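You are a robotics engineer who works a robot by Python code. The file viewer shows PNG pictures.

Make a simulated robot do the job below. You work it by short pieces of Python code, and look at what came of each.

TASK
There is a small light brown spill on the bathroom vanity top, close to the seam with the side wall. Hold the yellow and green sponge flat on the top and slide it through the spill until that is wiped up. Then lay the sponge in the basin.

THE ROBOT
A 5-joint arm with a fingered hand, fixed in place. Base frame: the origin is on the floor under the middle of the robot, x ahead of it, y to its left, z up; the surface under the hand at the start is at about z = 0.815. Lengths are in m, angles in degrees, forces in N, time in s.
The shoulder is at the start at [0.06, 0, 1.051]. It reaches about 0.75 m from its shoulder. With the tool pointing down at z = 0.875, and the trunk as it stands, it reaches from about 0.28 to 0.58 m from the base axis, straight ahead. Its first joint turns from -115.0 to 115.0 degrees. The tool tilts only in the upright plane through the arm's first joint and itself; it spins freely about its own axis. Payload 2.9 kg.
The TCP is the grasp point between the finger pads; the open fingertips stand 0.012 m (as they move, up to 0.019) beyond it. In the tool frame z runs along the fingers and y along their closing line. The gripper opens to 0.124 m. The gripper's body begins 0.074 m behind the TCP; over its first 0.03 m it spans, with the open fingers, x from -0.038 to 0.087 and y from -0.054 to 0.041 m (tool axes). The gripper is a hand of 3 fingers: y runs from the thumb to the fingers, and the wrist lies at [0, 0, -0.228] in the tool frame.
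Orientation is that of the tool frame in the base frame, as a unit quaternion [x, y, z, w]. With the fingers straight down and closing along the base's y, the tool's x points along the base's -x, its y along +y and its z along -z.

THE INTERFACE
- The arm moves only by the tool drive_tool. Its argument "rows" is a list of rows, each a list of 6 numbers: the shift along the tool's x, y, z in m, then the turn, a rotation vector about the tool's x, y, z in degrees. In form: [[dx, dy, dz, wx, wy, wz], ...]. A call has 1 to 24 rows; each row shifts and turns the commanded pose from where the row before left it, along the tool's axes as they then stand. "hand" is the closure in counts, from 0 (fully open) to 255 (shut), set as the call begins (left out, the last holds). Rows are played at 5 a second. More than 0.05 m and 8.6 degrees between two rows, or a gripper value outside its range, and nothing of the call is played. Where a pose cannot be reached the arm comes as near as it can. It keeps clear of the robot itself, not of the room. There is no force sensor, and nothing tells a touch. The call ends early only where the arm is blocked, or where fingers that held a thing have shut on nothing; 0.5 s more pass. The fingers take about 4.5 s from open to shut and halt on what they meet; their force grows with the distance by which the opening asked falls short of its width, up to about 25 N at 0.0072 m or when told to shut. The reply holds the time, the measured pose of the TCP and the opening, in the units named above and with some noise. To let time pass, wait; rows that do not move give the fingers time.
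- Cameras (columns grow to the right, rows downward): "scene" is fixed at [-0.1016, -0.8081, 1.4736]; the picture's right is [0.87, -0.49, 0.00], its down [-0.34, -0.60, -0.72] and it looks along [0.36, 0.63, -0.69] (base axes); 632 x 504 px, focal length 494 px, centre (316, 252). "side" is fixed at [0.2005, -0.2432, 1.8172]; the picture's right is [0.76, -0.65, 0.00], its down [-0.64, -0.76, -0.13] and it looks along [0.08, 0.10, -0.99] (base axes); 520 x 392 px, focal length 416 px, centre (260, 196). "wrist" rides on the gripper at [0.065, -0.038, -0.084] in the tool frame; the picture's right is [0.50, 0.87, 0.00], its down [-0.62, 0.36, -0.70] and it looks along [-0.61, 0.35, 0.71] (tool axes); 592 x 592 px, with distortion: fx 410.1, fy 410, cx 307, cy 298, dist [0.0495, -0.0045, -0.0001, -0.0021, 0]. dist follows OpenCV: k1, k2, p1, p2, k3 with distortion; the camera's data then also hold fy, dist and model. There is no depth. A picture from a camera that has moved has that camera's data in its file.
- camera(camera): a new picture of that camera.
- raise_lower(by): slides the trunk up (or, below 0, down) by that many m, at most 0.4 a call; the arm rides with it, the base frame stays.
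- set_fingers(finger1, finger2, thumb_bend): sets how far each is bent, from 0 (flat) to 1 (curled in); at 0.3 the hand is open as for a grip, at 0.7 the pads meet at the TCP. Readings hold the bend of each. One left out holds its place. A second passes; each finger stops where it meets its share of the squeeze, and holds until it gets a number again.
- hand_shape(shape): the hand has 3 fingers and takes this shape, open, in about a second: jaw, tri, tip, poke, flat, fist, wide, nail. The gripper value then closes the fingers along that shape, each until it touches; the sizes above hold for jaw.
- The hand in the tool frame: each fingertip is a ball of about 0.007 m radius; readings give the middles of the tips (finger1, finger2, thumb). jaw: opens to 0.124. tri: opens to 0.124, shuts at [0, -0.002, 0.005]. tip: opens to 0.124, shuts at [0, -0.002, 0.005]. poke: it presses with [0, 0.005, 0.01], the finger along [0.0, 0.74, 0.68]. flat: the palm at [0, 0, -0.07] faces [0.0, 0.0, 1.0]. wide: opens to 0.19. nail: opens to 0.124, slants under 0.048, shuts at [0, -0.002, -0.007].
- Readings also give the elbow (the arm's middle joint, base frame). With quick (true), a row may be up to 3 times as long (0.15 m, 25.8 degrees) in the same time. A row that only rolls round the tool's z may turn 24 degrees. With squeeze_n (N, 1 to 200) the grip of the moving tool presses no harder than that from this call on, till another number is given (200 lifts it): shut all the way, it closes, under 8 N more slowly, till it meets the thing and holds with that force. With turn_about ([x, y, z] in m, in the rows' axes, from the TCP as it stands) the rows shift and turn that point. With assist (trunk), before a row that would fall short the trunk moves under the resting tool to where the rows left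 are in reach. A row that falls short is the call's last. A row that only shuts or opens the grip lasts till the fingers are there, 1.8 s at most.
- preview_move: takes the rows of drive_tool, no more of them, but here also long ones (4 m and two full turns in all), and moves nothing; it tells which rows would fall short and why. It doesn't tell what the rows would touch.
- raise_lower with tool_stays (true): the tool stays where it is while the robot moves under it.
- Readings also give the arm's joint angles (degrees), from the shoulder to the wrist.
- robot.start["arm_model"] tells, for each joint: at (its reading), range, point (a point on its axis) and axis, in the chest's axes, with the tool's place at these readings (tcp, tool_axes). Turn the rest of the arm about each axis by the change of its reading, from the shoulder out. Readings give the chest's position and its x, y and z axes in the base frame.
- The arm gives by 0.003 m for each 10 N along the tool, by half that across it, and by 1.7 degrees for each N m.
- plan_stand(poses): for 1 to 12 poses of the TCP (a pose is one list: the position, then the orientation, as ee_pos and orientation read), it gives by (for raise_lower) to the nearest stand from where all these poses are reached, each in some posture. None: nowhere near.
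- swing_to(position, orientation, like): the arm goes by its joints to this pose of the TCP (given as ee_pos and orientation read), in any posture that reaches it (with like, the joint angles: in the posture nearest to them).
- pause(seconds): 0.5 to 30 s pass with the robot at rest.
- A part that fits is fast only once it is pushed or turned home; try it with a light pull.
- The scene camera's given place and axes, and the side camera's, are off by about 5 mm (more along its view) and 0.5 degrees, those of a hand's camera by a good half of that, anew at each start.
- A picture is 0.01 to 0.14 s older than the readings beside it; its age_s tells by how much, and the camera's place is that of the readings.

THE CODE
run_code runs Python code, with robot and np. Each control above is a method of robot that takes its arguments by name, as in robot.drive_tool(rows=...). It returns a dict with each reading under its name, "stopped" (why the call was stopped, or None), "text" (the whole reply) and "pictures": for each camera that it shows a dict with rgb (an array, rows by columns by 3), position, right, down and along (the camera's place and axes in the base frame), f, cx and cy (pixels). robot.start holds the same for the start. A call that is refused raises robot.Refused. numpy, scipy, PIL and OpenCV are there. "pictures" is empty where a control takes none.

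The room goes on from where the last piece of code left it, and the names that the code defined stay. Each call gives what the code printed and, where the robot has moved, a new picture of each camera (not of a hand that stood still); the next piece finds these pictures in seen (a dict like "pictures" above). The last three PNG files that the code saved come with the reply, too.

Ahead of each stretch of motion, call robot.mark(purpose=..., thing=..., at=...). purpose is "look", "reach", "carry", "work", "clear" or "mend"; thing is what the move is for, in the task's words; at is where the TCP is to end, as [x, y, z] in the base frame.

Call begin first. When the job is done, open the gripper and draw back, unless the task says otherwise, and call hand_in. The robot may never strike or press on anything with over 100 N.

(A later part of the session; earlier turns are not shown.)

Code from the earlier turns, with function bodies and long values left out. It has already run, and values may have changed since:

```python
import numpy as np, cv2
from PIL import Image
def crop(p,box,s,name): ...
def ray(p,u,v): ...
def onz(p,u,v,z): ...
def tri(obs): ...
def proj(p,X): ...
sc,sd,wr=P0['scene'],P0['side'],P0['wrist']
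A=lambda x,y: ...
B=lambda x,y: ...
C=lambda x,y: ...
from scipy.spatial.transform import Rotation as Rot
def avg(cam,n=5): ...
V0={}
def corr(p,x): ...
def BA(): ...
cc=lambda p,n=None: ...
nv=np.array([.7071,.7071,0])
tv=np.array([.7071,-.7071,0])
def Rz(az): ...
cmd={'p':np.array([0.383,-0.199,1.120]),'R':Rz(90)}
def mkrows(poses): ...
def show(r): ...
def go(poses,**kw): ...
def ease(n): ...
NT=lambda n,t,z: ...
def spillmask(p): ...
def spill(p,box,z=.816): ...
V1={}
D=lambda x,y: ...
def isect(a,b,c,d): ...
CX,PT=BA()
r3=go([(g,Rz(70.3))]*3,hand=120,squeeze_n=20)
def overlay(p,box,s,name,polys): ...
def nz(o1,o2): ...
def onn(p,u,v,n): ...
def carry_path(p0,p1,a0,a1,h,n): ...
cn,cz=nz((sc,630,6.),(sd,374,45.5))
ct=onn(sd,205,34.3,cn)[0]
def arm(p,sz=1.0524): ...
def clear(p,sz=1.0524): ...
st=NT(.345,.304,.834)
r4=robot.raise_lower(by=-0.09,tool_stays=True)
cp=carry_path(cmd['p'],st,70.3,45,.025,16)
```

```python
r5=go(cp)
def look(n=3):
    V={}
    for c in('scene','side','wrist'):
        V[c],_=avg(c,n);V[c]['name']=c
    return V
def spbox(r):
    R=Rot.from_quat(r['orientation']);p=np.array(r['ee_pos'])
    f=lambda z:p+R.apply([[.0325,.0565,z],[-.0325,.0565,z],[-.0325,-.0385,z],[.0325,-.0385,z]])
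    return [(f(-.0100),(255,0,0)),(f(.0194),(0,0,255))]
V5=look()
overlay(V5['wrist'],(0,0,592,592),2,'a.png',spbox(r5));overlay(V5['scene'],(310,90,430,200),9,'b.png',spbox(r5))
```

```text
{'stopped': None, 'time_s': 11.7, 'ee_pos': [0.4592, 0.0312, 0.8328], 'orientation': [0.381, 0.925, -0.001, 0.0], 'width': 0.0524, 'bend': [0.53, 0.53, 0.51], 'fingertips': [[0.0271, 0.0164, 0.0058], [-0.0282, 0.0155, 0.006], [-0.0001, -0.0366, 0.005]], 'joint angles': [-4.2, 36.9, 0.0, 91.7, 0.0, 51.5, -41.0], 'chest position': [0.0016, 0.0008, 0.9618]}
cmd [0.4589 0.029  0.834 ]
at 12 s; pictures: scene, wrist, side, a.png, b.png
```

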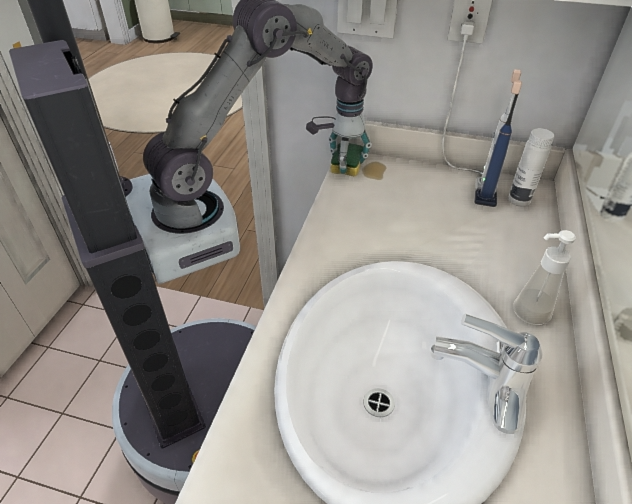

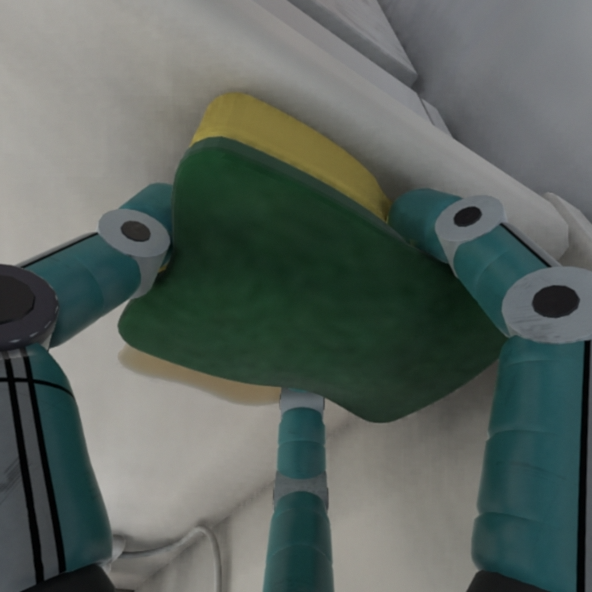

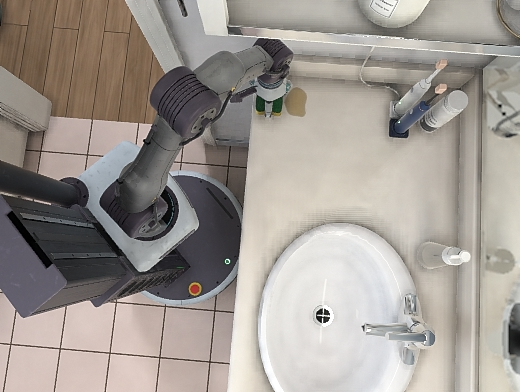

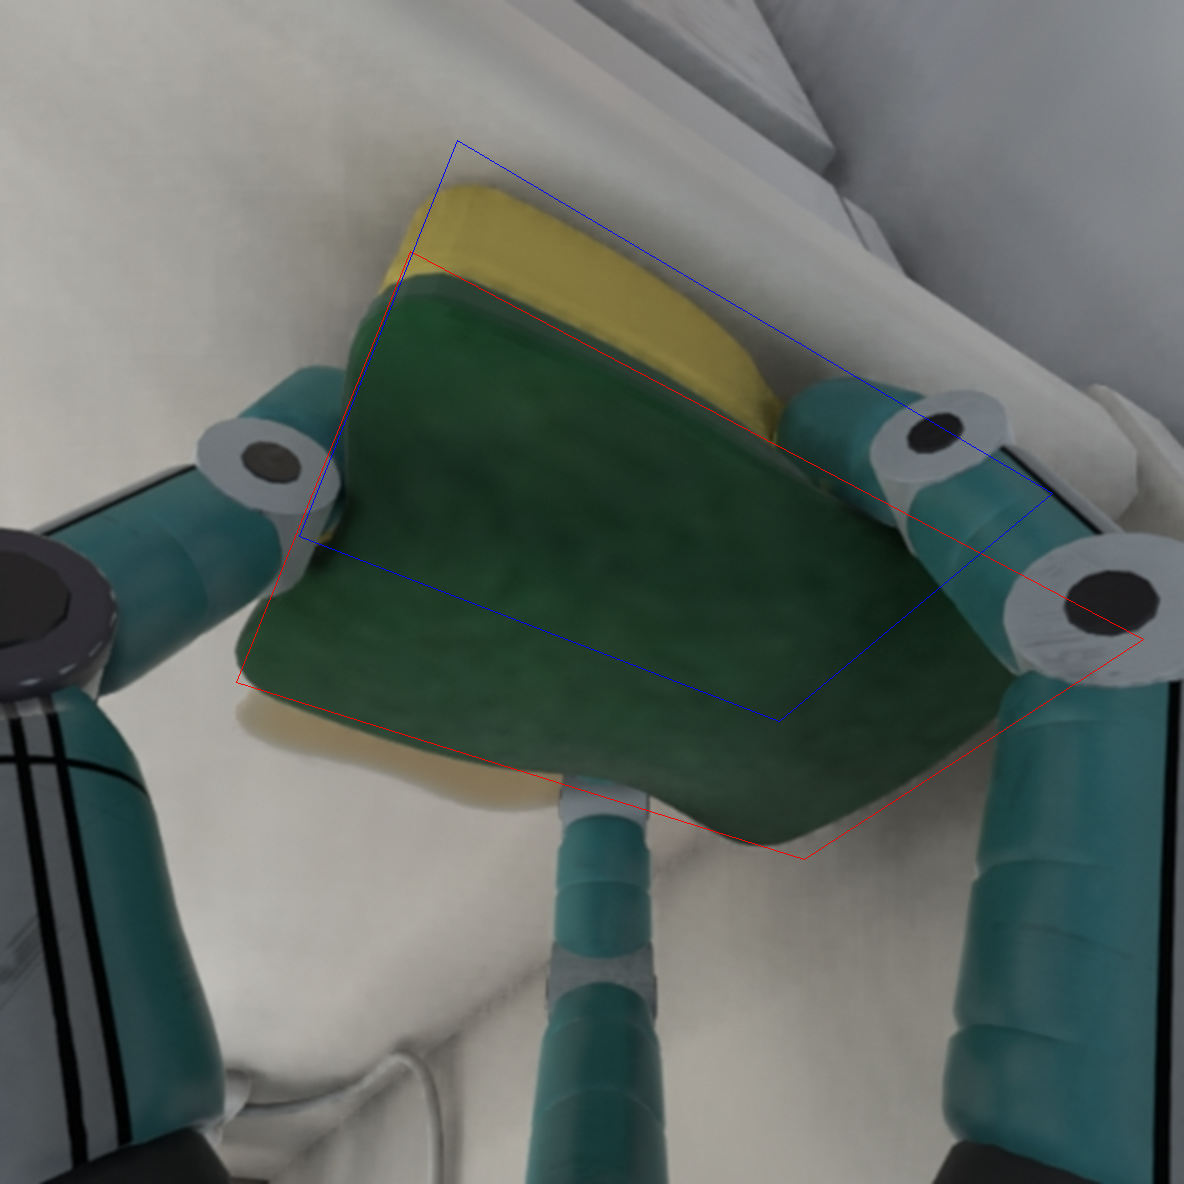

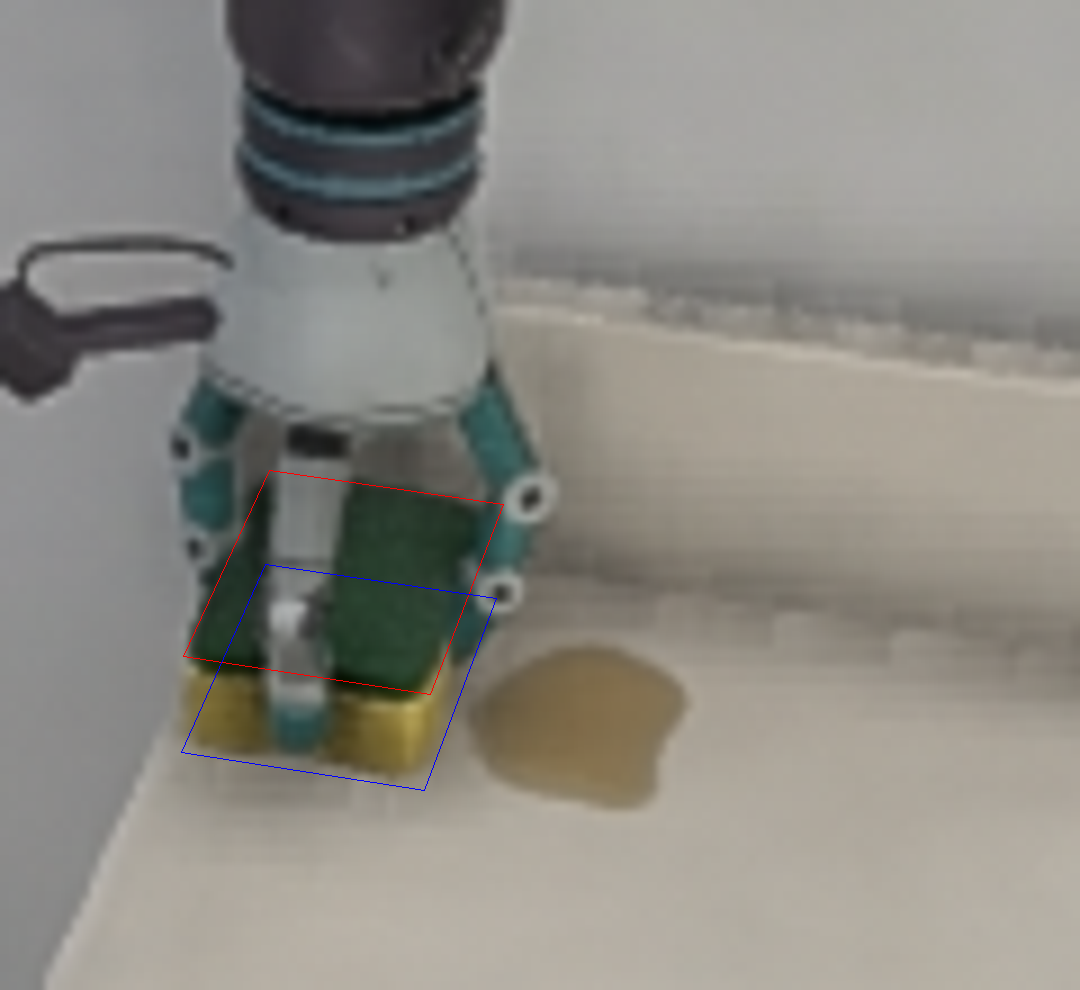

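```python
for n,b in(('scene',(362,155,395,185)),('side',(286,82,312,122))):
    X=spill(V5[n],b,.815);print(n,'n',(X@nv).min(),(X@nv).max(),'t',(X@tv).min(),(X@tv).max())
p=np.array(r5['ee_pos']);print(p@nv,p@tv)
for uv in[(118,358),(255,405),(345,423),(235,515)]:
    X=onz(cc(V5['wrist']),*uv,.815);print(uv,X@nv,X@tv)
overlay(V5['side'],(240,50,340,135),10,'a.png',spbox(r5))
```

```text
scene n 0.31241865744600666 0.38256074866523154 t 0.3454213406249424 0.39278122051916464
side n 0.31118616380245084 0.38364986909890697 t 0.34504308931605365 0.39454129970949164
0.34676184 0.3026388
(118, 358) 0.3108120188021562 0.38534459739316435
(255, 405) 0.37094674414557915 0.3900436648838691
(345, 423) 0.4144805862137622 0.3828432994295538
(235, 515) 0.41927626385406336 0.5229526821727559
at 12 s; pictures: a.png
```

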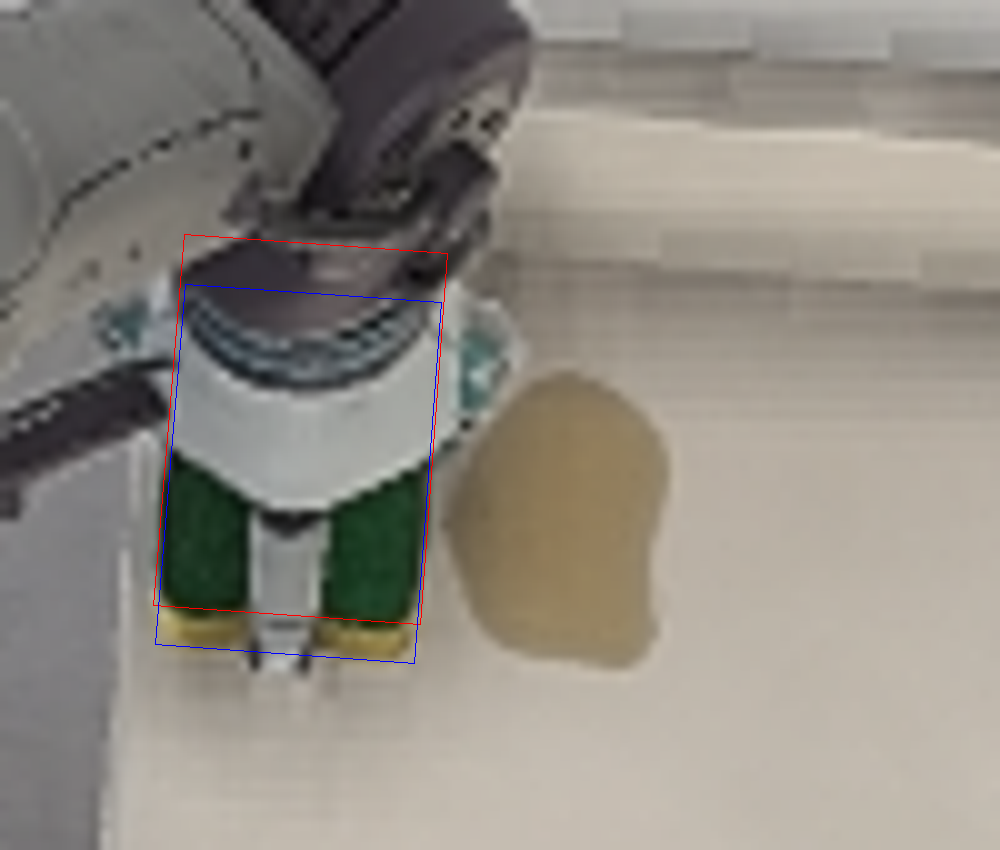

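```python
def stroke(n1,t1,z1,N,k=4):
    p0=cmd['p'];n0,t0,z0=p0@nv,p0@tv,p0[2];out=[]
    e=np.r_[ease(k),np.ones(N-k)]
    v=np.minimum(1,np.minimum(np.arange(1,N+1),np.arange(N,0,-1))/3.5);s=np.cumsum(v)/v.sum()
    return [(NT(n0+(n1-n0)*a,t0+(t1-t0)*b,z0+(z1-z0)*a),Rz(45)) for a,b in zip(e,s)]
sp=stroke(.337,.436,.8325,18,3)
txt=robot.preview_move(rows=mkrows(sp))['text'];print(txt)
assert txt.startswith('every')
robot.mark(purpose='work',thing='light brown spill',at=list(map(float,sp[-1][0])))
r6=go(sp)
V6=look()
overlay(V6['wrist'],(0,0,592,592),2,'a.png',spbox(r6));crop(V6['scene'],(325,110,455,210),8,'b.png');crop(V6['side'],(245,50,345,135),10,'c.png')
```

```text
every row is in reach
fingertips at the last pose, as now bent (base frame): [[0.538, -0.039, 0.825], [0.578, -0.078, 0.825], [0.521, -0.096, 0.826]]
{'stopped': None, 'time_s': 15.5, 'ee_pos': [0.5466, -0.0692, 0.8325], 'orientation': [0.38, 0.925, -0.001, -0.002], 'width': 0.0522, 'bend': [0.53, 0.53, 0.51], 'fingertips': [[0.0271, 0.0164, 0.0058], [-0.0282, 0.0155, 0.006], [0.0005, -0.0374, 0.0067]], 'joint angles': [8.2, 57.4, 0.0, 48.8, 0.0, 74.0, -53.4], 'chest position': [0.0018, 0.0006, 0.9618]}
cmd [ 0.5466 -0.07    0.8325]
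at 16 s; pictures: scene, wrist, side, a.png, b.png, c.png
```

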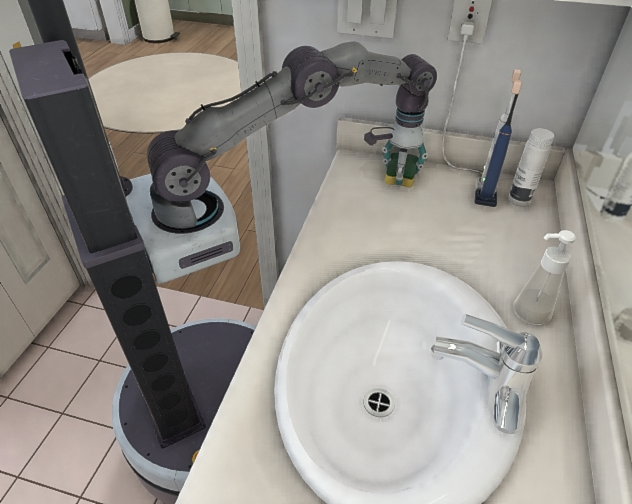

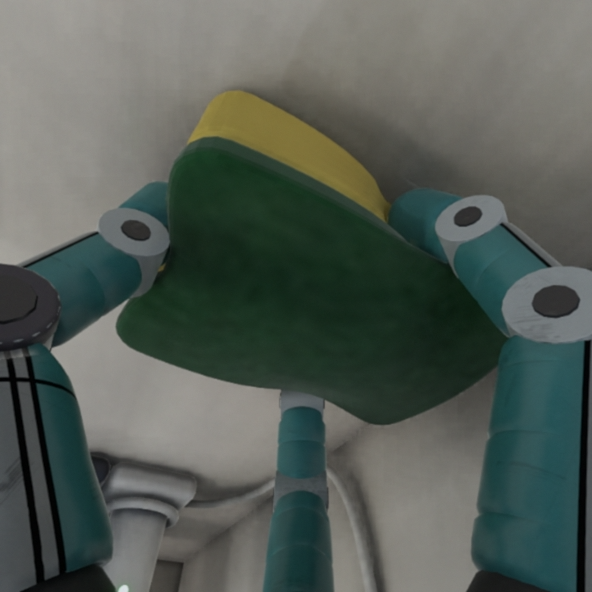

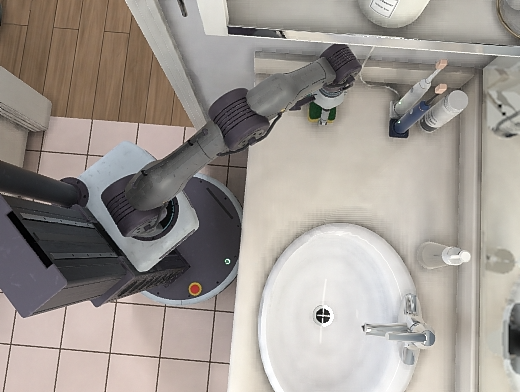

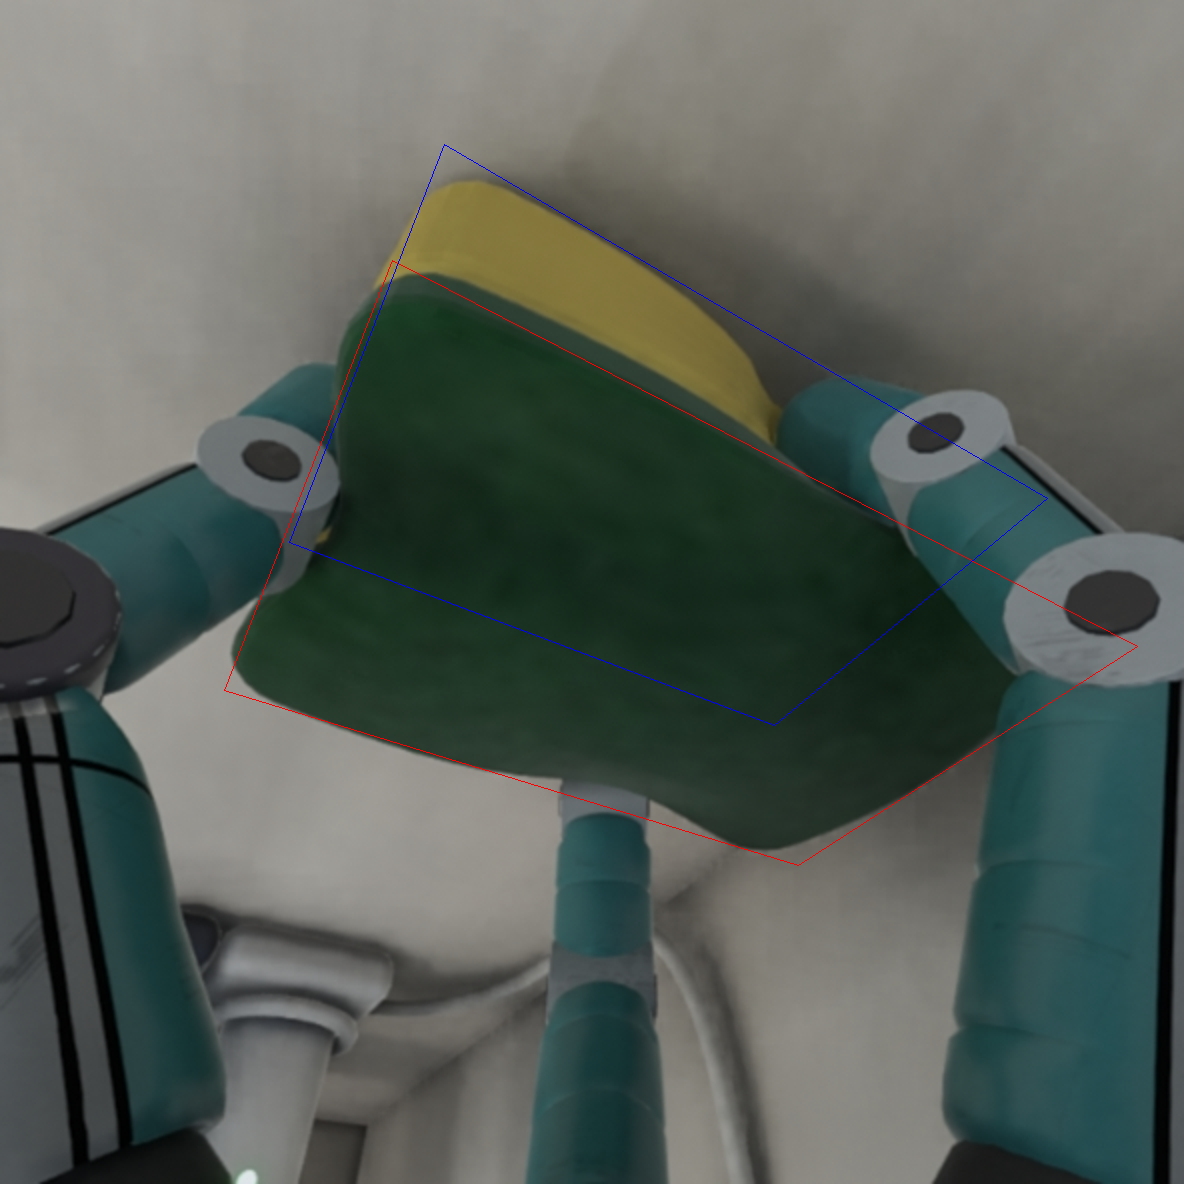

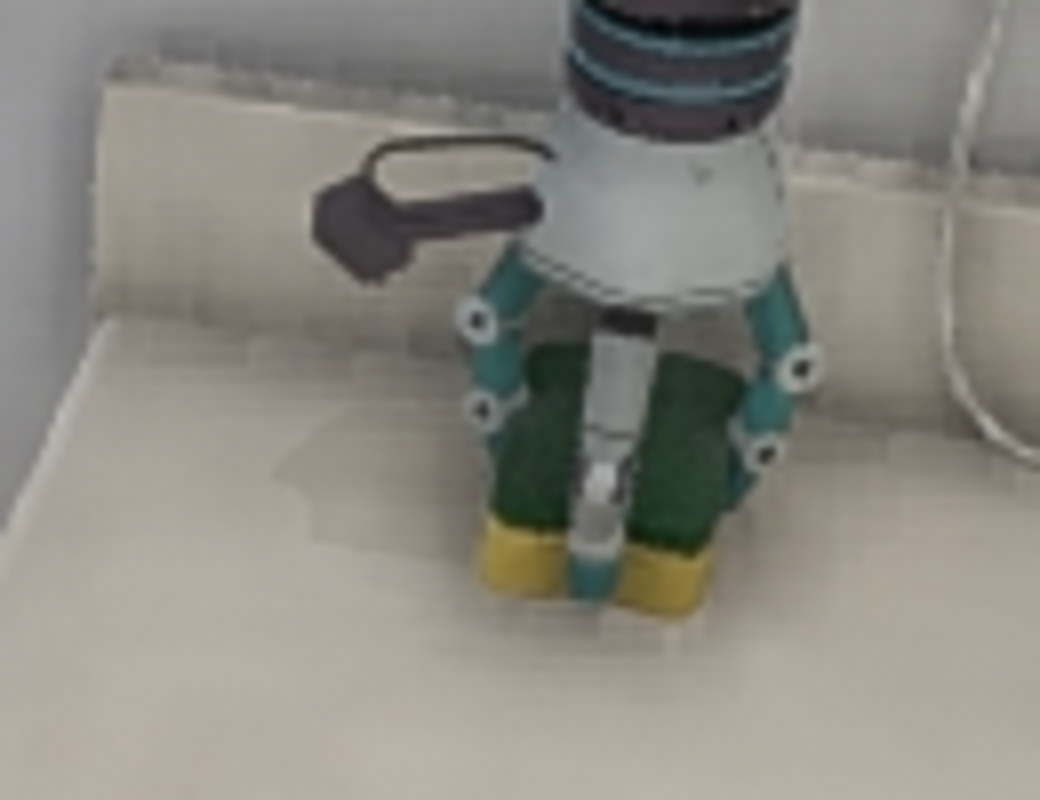

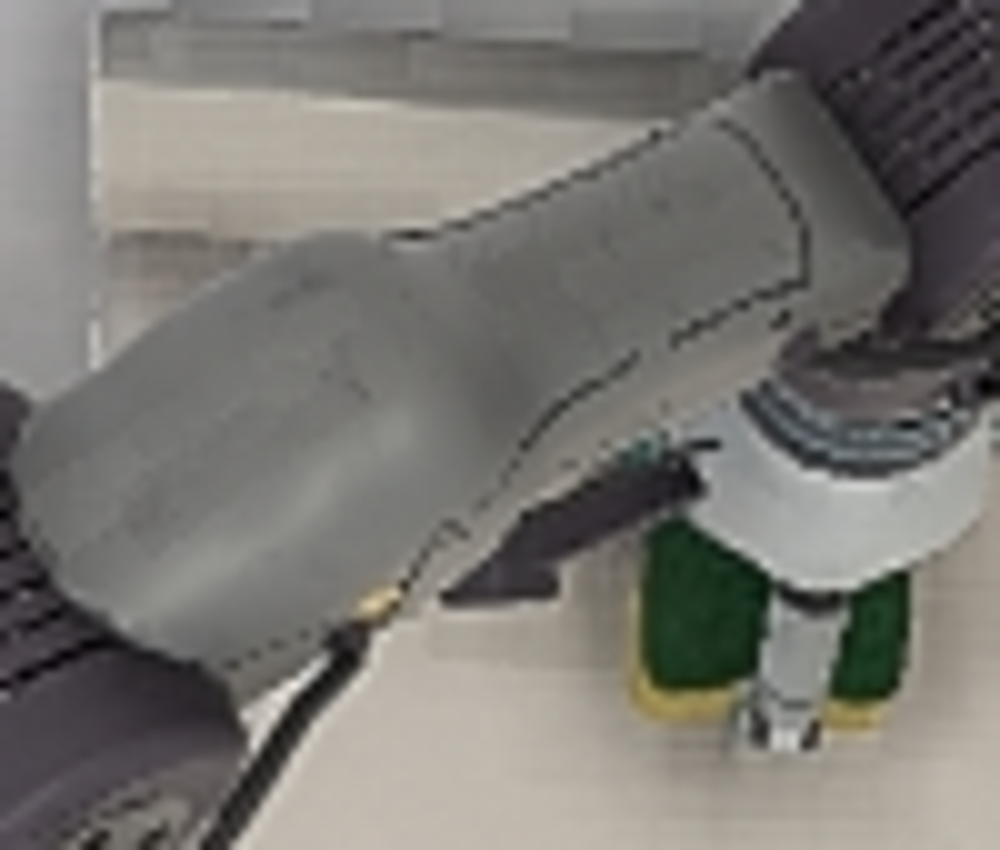

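```python
sp=stroke(.342,.305,.8325,16,5)
robot.mark(purpose='work',thing='light brown spill',at=list(map(float,sp[-1][0])))
r7=go(sp)
V7=look(5)
crop(V7['wrist'],(0,0,592,592),2,'a.png');crop(V7['scene'],(325,110,455,210),8,'b.png');crop(V7['side'],(255,50,355,135),10,'c.png')
```

```text
{'stopped': None, 'time_s': 19.0, 'ee_pos': [0.4578, 0.0271, 0.8331], 'orientation': [0.381, 0.925, -0.001, 0.0], 'width': 0.0522, 'bend': [0.53, 0.53, 0.51], 'fingertips': [[0.0271, 0.0164, 0.0058], [-0.0282, 0.0155, 0.006], [0.0005, -0.0374, 0.0067]], 'joint angles': [-3.8, 36.6, 0.0, 92.5, 0.0, 51.0, -41.4], 'chest position': [0.0017, 0.0007, 0.9618]}
cmd [0.4575 0.0262 0.8325]
at 19 s; pictures: scene, wrist, side, a.png, b.png, c.png
```

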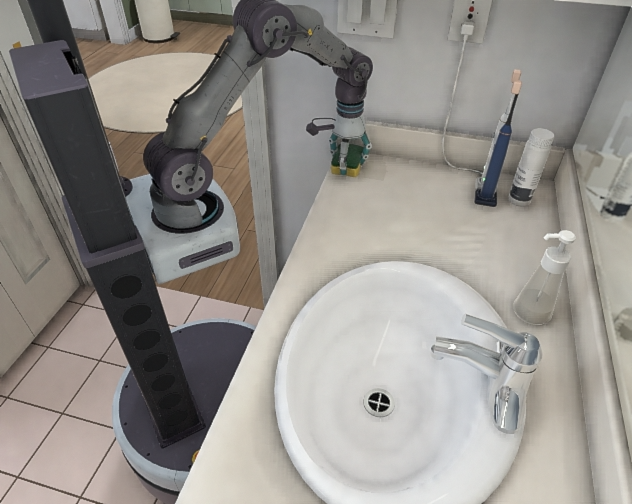

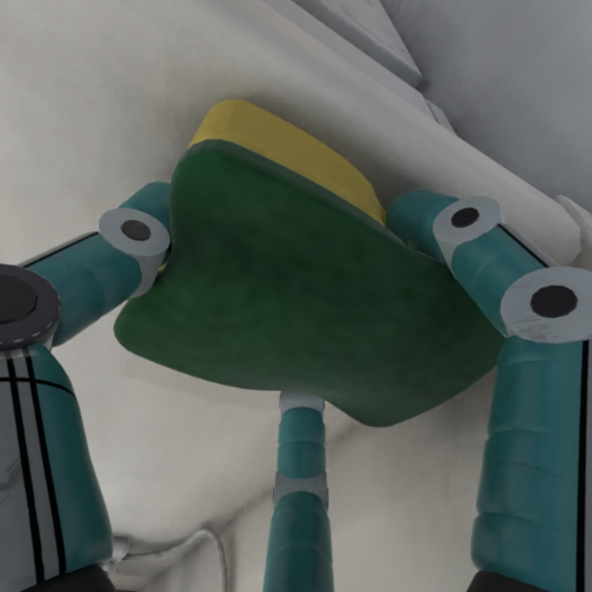

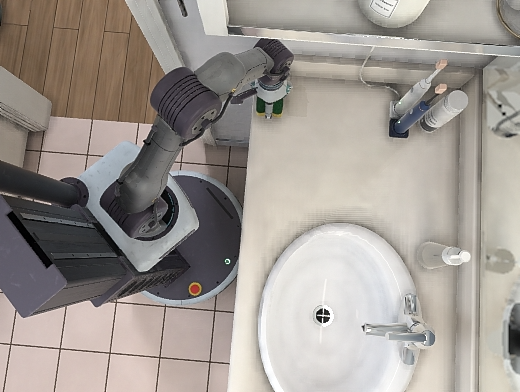

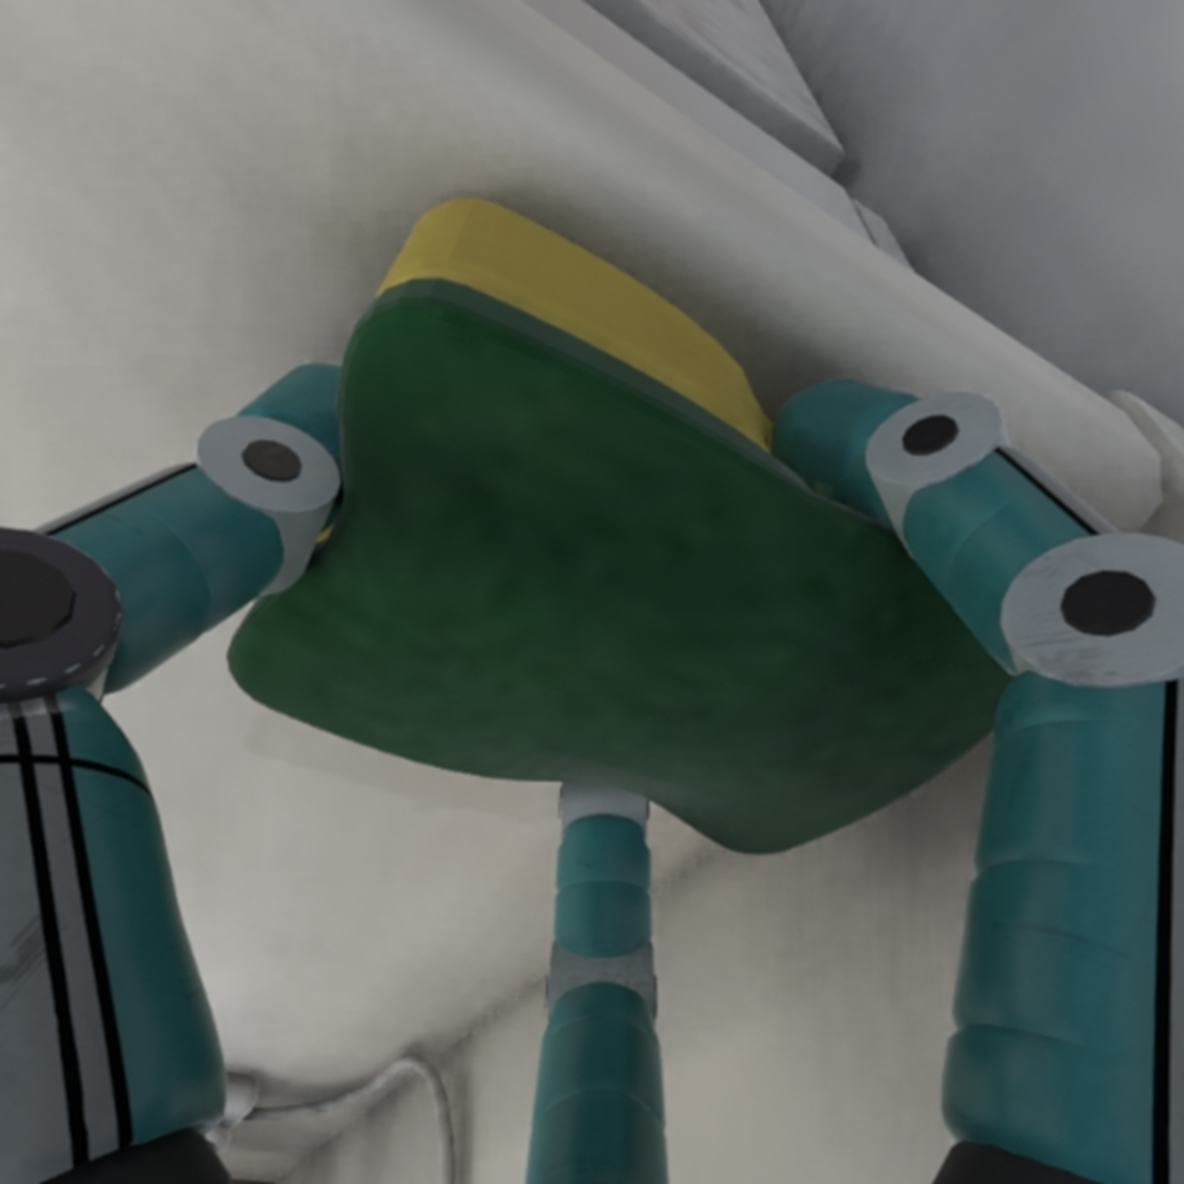

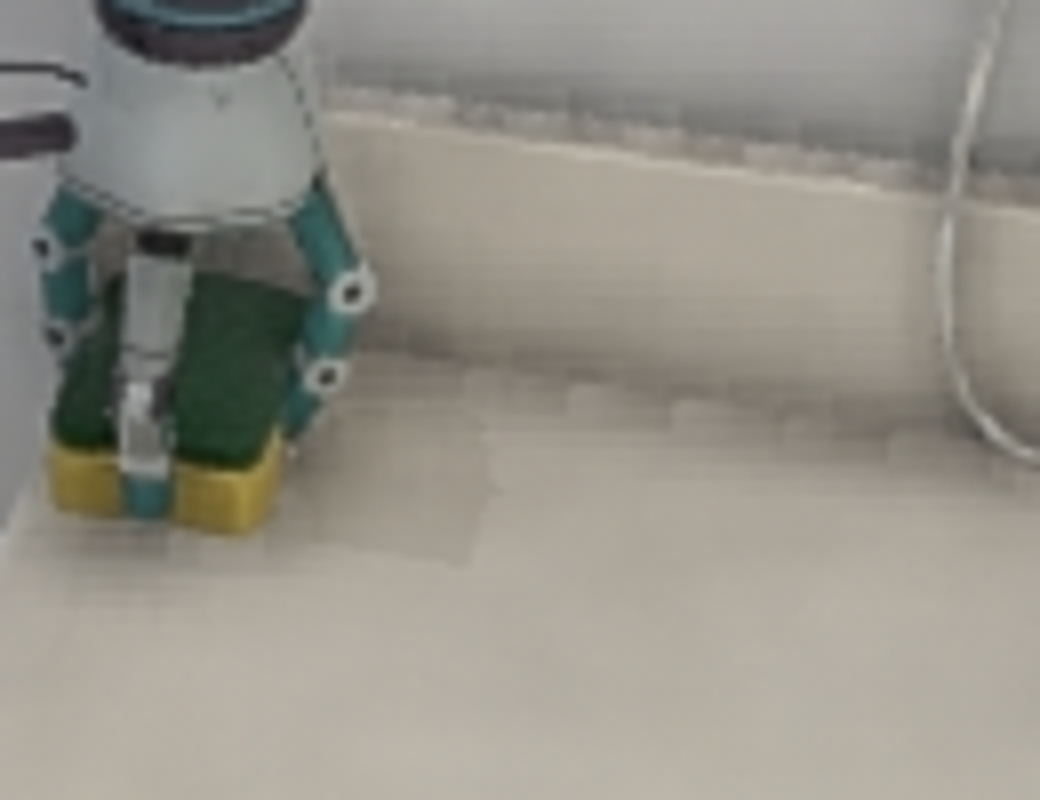

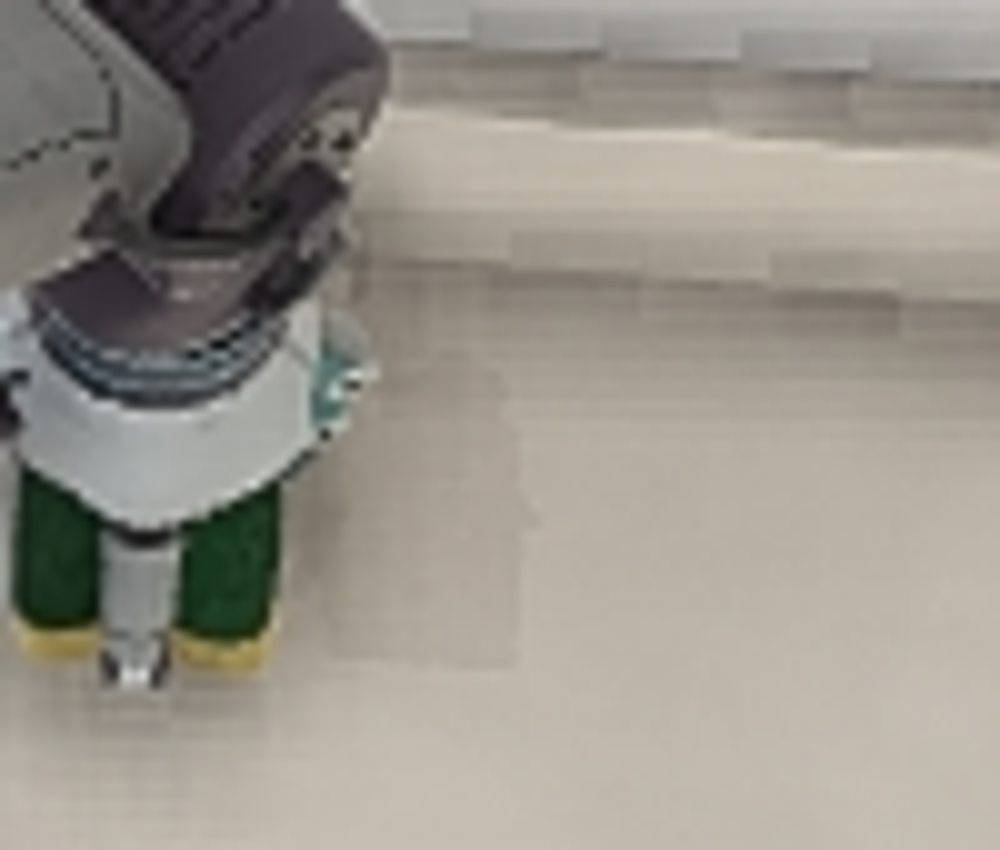

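```python
from scipy import ndimage as ndi
def edge_ratio(V,ref,box,sub=None):
    m=spillmask(ref);mm=np.zeros_like(m);mm[box[1]:box[3],box[0]:box[2]]=1;m&=mm
    ins=ndi.binary_erosion(m,iterations=1)&~ndi.binary_erosion(m,iterations=3);out=ndi.binary_dilation(m,iterations=3)&~ndi.binary_dilation(m,iterations=1)
    s=np.zeros_like(m);s[sub[1]:sub[3],sub[0]:sub[2]]=1
    a=V['rgb'];return a[ins&s].mean(0)/a[out&s].mean(0)
for nm,V in(('start',V0),('stroke1',V6),('stroke2',V7)):
    print(nm,edge_ratio(V['scene'],V0['scene'],(355,155,395,185),(366,172,378,186)))
for nm,V in(('start',V1),('stroke2',V7)):
    print(nm,edge_ratio(V['side'],V1['side'],(278,82,312,122),(292,85,315,122)))
def chroma(V,box,s,name):
    a=ndi.gaussian_filter(V['rgb'],(.8,.8,0));c=((a[...,0]-a[...,2])/a.sum(2)*3)[box[1]:box[3],box[0]:box[2]];m=np.median(c)
    Image.fromarray(np.clip(128+(c-m)*1500,0,255).astype(np.uint8)).resize((c.shape[1]*s,c.shape[0]*s),Image.BICUBIC).save(name)
chroma(V7['side'],(255,60,355,135),8,'a.png');chroma(V7['scene'],(325,130,455,210),7,'b.png')
```

```text
start [0.7614 0.6776 0.5072]
stroke1 [0.9374 0.9338 0.9199]
stroke2 [0.903  0.8973 0.8819]
start [0.7882 0.7146 0.5592]
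stroke2 [0.9543 0.95   0.9397]
at 19 s; pictures: a.png, b.png
```

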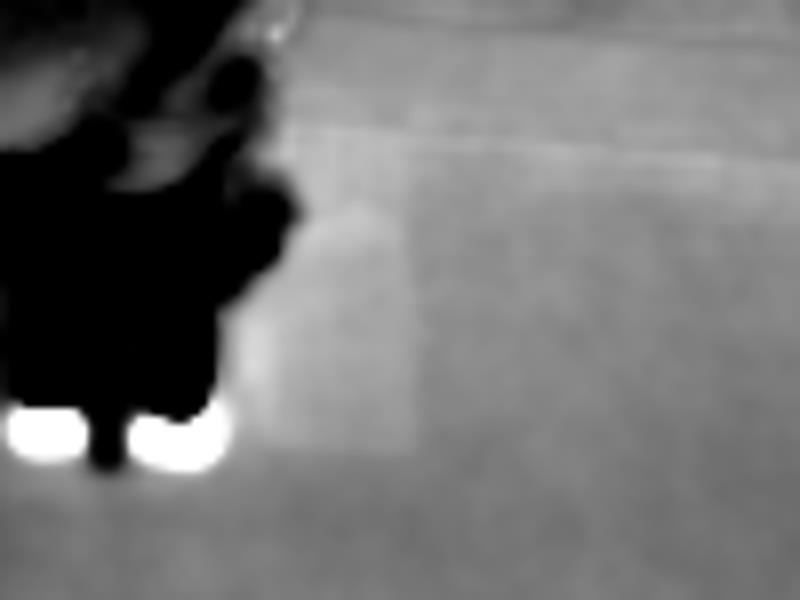

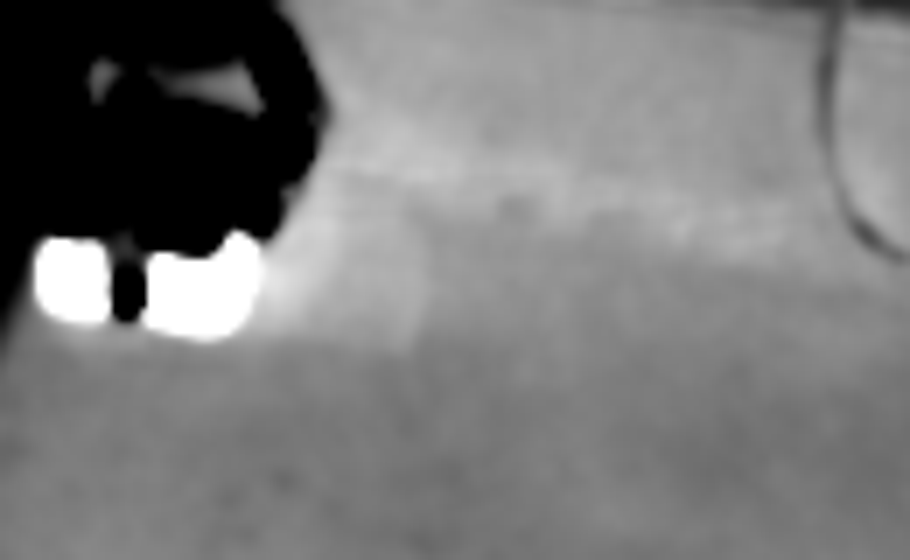

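```python
def step(V,ref,sub):
    r=ref['rgb'];c=(r[...,0]-r[...,2]);sl=np.s_[sub[1]:sub[3],sub[0]:sub[2]];c=c[sl];m=np.clip((c-np.percentile(c,10))/(np.percentile(c,90)-np.percentile(c,10)),0,1).ravel()
    yy,xx=np.mgrid[sl];xx=(xx-xx.mean()).ravel();yy=(yy-yy.mean()).ravel()
    A_=np.stack([m,np.ones_like(m),xx,yy,xx*yy,xx*xx,yy*yy],1)
    return np.exp(np.linalg.lstsq(A_,np.log(V['rgb'][sl].reshape(-1,3)),rcond=None)[0][0])
for nm,V in(('start',V0),('s1',V6),('s2',V7)):
    print(nm,step(V['scene'],V0['scene'],(367,173,379,184)))
for nm,V in(('start',V1),('s1',V6),('s2',V7)):
    print(nm,step(V['side'],V1['side'],(291,112,302,121)))
def stretch(V,box,s):
    a=V['rgb'][box[1]:box[3],box[0]:box[2]];return np.array(Image.fromarray(np.clip((a-140)*4,0,255).astype(np.uint8)).resize((a.shape[1]*s,a.shape[0]*s),Image.BICUBIC))
Image.fromarray(np.vstack([np.hstack([stretch(V['side'],(275,78,320,125),8) for V in(V1,V5,V6,V7)]),np.hstack([stretch(V['scene'],(352,150,397,190),8) for V in(V1,V5,V6,V7)])])).save('a.png')
```

```text
start [0.6869 0.5934 0.4117]
s1 [0.9507 0.9432 0.9299]
s2 [0.9409 0.937  0.9285]
start [0.6148 0.5395 0.3899]
s1 [0.8896 0.8841 0.8717]
s2 [0.9245 0.921  0.9115]
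at 19 s; pictures: a.png
```

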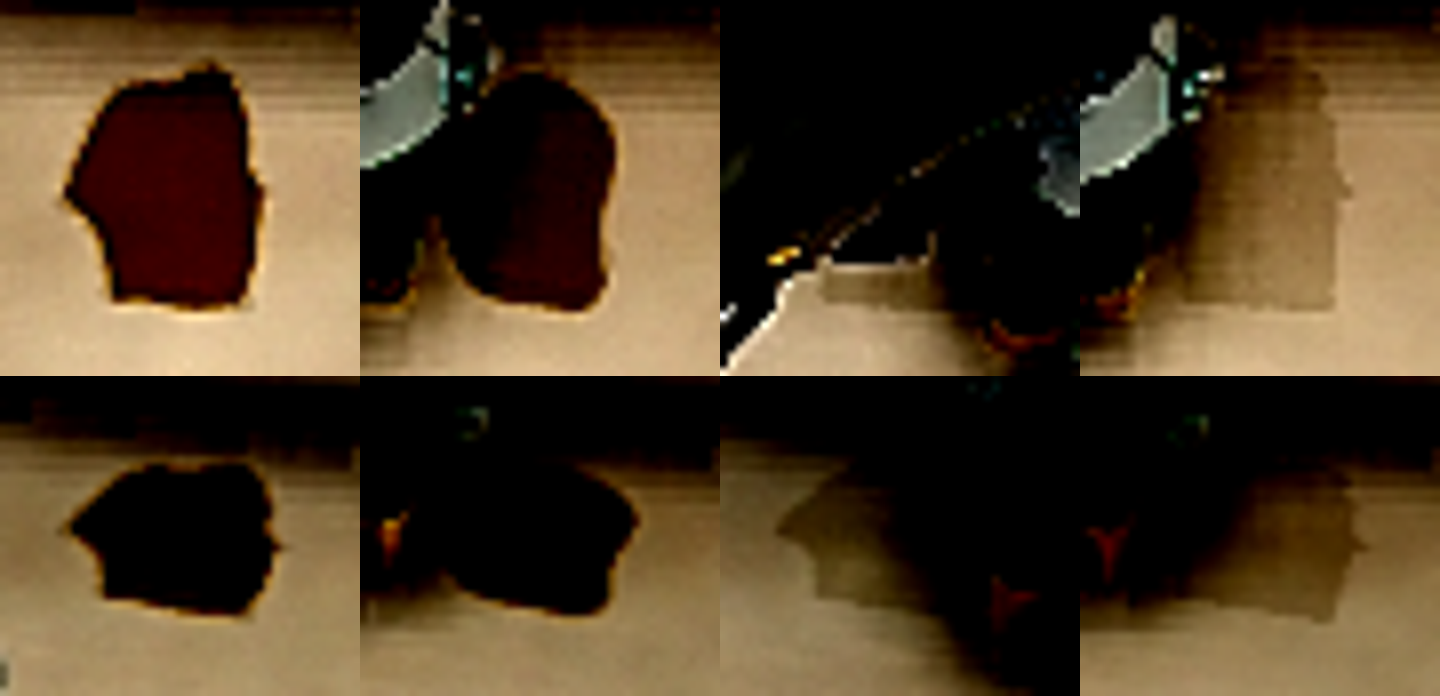

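```python
def enh(V,box,s,name,lo,hi):
    a=ndi.gaussian_filter(V.mean(2),.7)[box[1]:box[3],box[0]:box[2]]
    Image.fromarray(np.clip((a-lo)/(hi-lo)*255,0,255).astype(np.uint8)).resize((a.shape[1]*s,a.shape[0]*s),Image.BICUBIC).save(name)
enh(np.mean([V['scene']['rgb'] for V in(V5,V6,V7)],0),(260,240,560,504),4,'a.png',185,225)
enh(np.mean([V['side']['rgb'] for V in(V5,V6,V7)],0),(240,210,450,392),5,'b.png',195,235)
for uv in[(259,318),(266,318),(323,315.5),(398,325),(335,232),(335,223)]:
    X=onz(cc(sd),*uv,.83);print(uv,X@nv,X@tv)
X=tri([(cc(sc),432,348),(cc(sd),361.5,327.5)]);print(X,X[0]@nv,X[0]@tv,PT['drain']@nv,PT['drain']@tv)
for o in([(cc(sc),389,320),(cc(sd),325.6,279)],[(cc(sc),375.5,358),(cc(sd),324,299)]):
    X=tri(o);print(X,X[0]@nv,X[0]@tv)
```

```text
(259, 318) -0.18316213424286595 0.32036575268316403
(266, 318) -0.18184218729548451 0.3364811817526701
(323, 315.5) -0.16550252148569045 0.4672685138746989
(398, 325) -0.17264043252784464 0.640486629612674
(335, 232) 0.02883261720611454 0.4838212156467323
(335, 223) 0.05013529754125985 0.4825953183518467
(array([ 0.2619, -0.513 ,  0.8759]), [0.002, 0.002]) -0.1775533696475354 0.5479285777405346 -0.1832650336213205 0.48629820540542085
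(array([ 0.2772, -0.3948,  0.8033]), [0.0028, 0.0028]) -0.08316647989825833 0.4751317446379484
(array([ 0.2381, -0.4304,  0.763 ]), [0.005, 0.005]) -0.13601000776165667 0.4726852691711724
at 19 s; pictures: a.png, b.png
```

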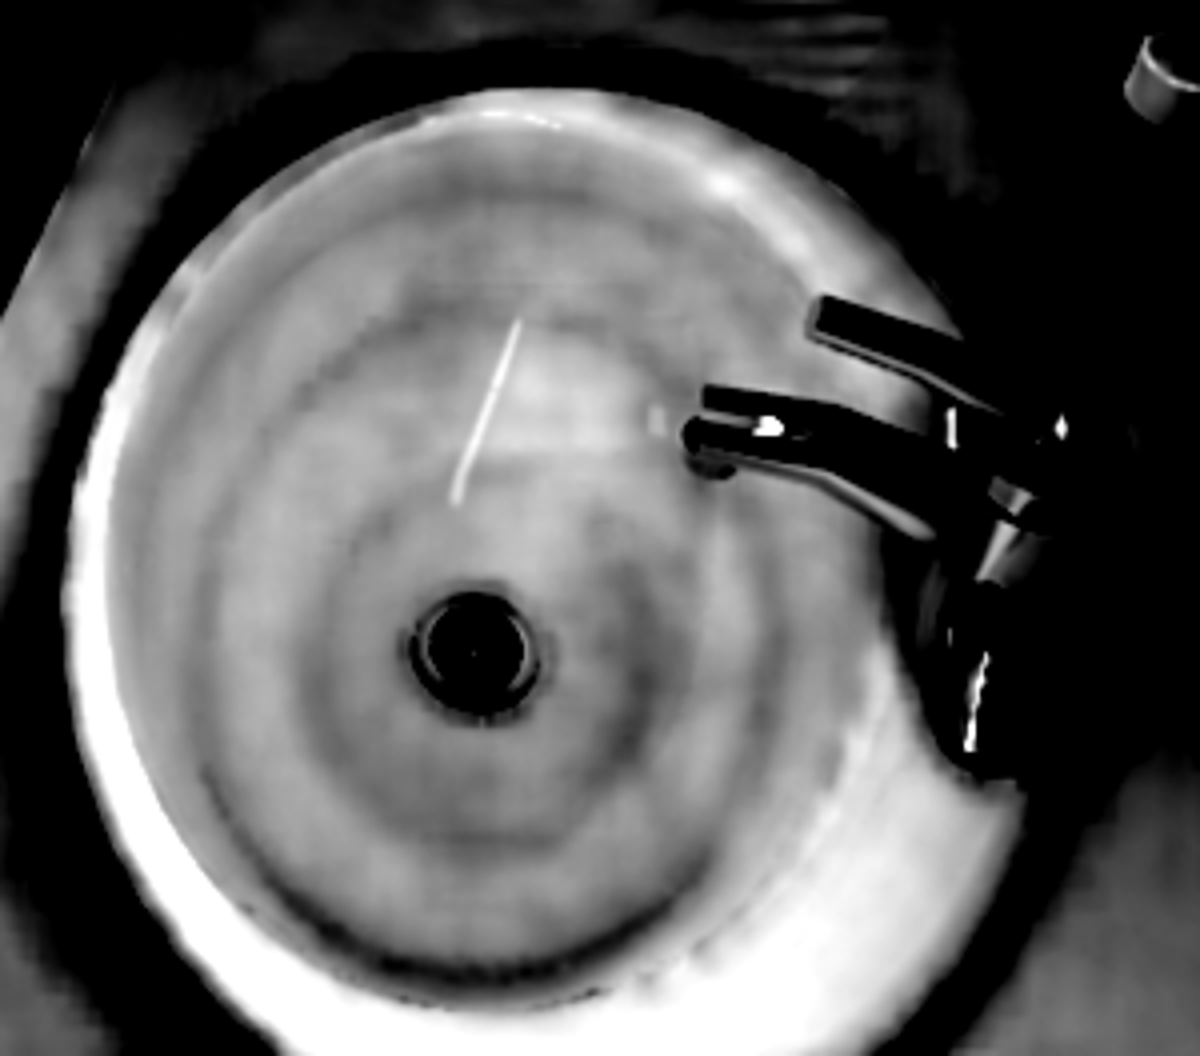

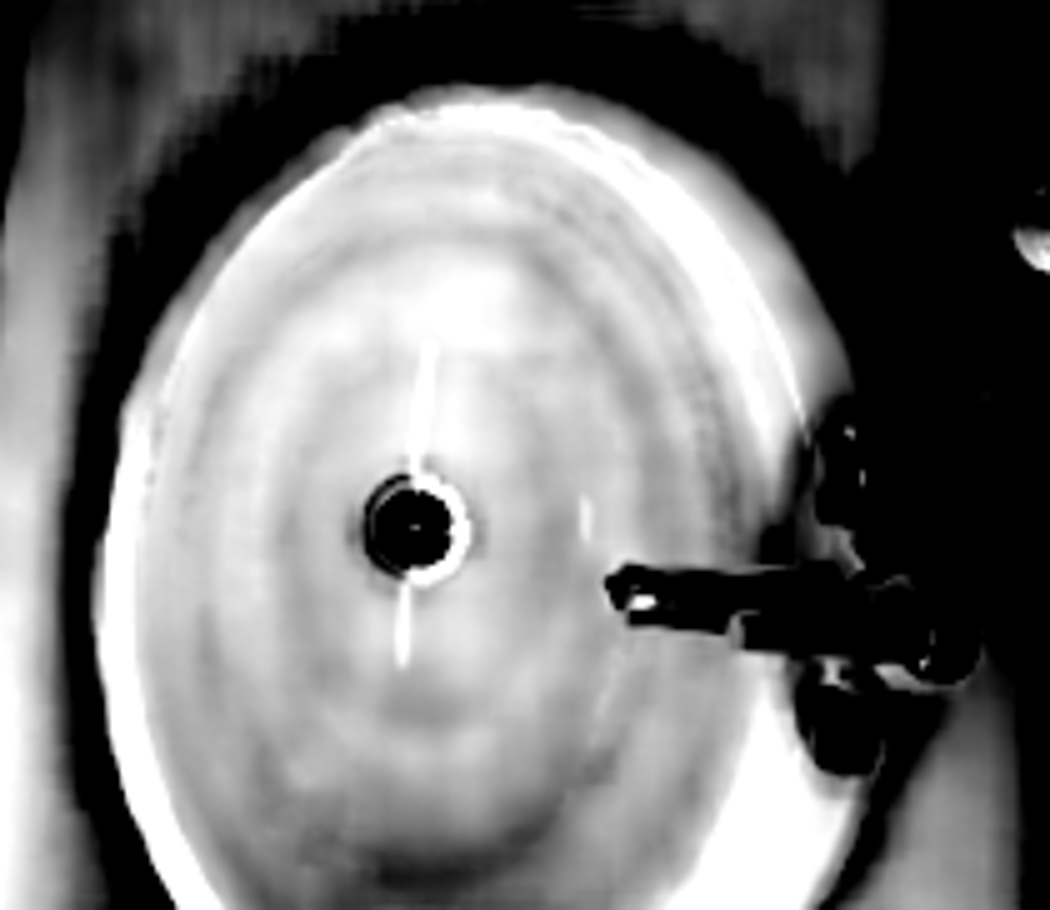

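```python
print('inner far',nz((sc,387.5,353.5),(sd,325,279)),'inner near',nz((sc,372,451),(sd,322,352)))
print('2nd far',nz((sc,388,319),(sd,330,256.5)),'2nd near',nz((sc,368,483),(sd,322,384)),'3rd far',nz((sc,392,288),(sd,331,242)),'rim',nz((sc,395,268),(sd,333,232)))
# flowing carry: lift, leave the wall, rise over the rim
from scipy.interpolate import PchipInterpolator
W=np.array([[0,.342,.305,.8325,45],[2,.340,.306,.850,45],[4,.31,.32,.866,46],[7,.21,.37,.885,50],[11,.04,.435,.895,57],[15,-.11,.460,.885,63],[18,-.153,.462,.84,65],[20,-.155,.462,.80,65],[22,-.155,.462,.785,65]])
f=PchipInterpolator(W[:,0],W[:,1:]);cp2=[(NT(*f(i)[:3]),Rz(f(i)[3])) for i in range(1,23)]
print(np.array([f(i) for i in range(23)]));print(np.linalg.norm(np.array(mkrows(cp2))[:,:3],axis=1))
print([min(map(float,clear(p,.9618))) for p,_ in cp2][:9])
print(robot.preview_move(rows=mkrows(cp2+[(NT(-.155,.462,.725),Rz(65))]))['text'])
```

```text
inner far (np.float64(-0.08859466373506328), np.float64(0.7153947680165056)) inner near (np.float64(-0.2736143634197492), np.float64(0.7073269824433699))
2nd far (np.float64(-0.029563516252548775), np.float64(0.7416052668168699)) 2nd near (np.float64(-0.3402578843537909), np.float64(0.7467933792268837)) 3rd far (np.float64(0.00588083079775183), np.float64(0.7903271870924357)) rim (np.float64(0.0289726508272184), np.float64(0.8209943783931909))
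[[ 0.342   0.305   0.8325 45.    ]
 [ 0.3415  0.3053  0.8414 45.    ]
 [ 0.34    0.306   0.85   45.    ]
 [ 0.3296  0.3108  0.8583 45.3235]
 [ 0.31    0.32    0.866  46.    ]
 [ 0.2834  0.3336  0.8733 47.0166]
 [ 0.248   0.3519  0.88   48.4515]
 [ 0.21    0.37    0.885  50.    ]
 [ 0.17    0.3877  0.8886 51.6368]
 [ 0.1263  0.4062  0.8918 53.4442]
 [ 0.082   0.4229  0.8941 55.2796]
 [ 0.04    0.435   0.895  57.    ]
 [-0.002   0.4438  0.8943 58.6762]
 [-0.0448  0.4514  0.8922 60.3545]
 [-0.0826  0.4571  0.8891 61.8555]
 [-0.11    0.46    0.885  63.    ]
 [-0.1298  0.461   0.8752 63.9214]
 [-0.1456  0.4617  0.8584 64.6829]
 [-0.153   0.462   0.84   65.    ]
 [-0.1544  0.462   0.8184 65.    ]
 [-0.155   0.462   0.8    65.    ]
 [-0.155   0.462   0.7901 65.    ]
 [-0.155   0.462   0.785  65.    ]]
[0.009  0.0087 0.0142 0.0229 0.0308 0.0404 0.0424 0.0439 0.0475 0.0474
 0.0437 0.043  0.0435 0.0384 0.0278 0.0221 0.0231 0.0198 0.0216 0.0184
 0.0099 0.0051]
[0.0344, 0.0317, 0.0327, 0.0394, 0.0509, 0.0694, 0.0927, 0.1203, 0.1469]
every row is in reach
fingertips at the last pose, as now bent (base frame): [[0.198, -0.409, 0.718], [0.249, -0.433, 0.718], [0.201, -0.469, 0.718]]
at 19 s; pictures: scene, wrist, side
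```

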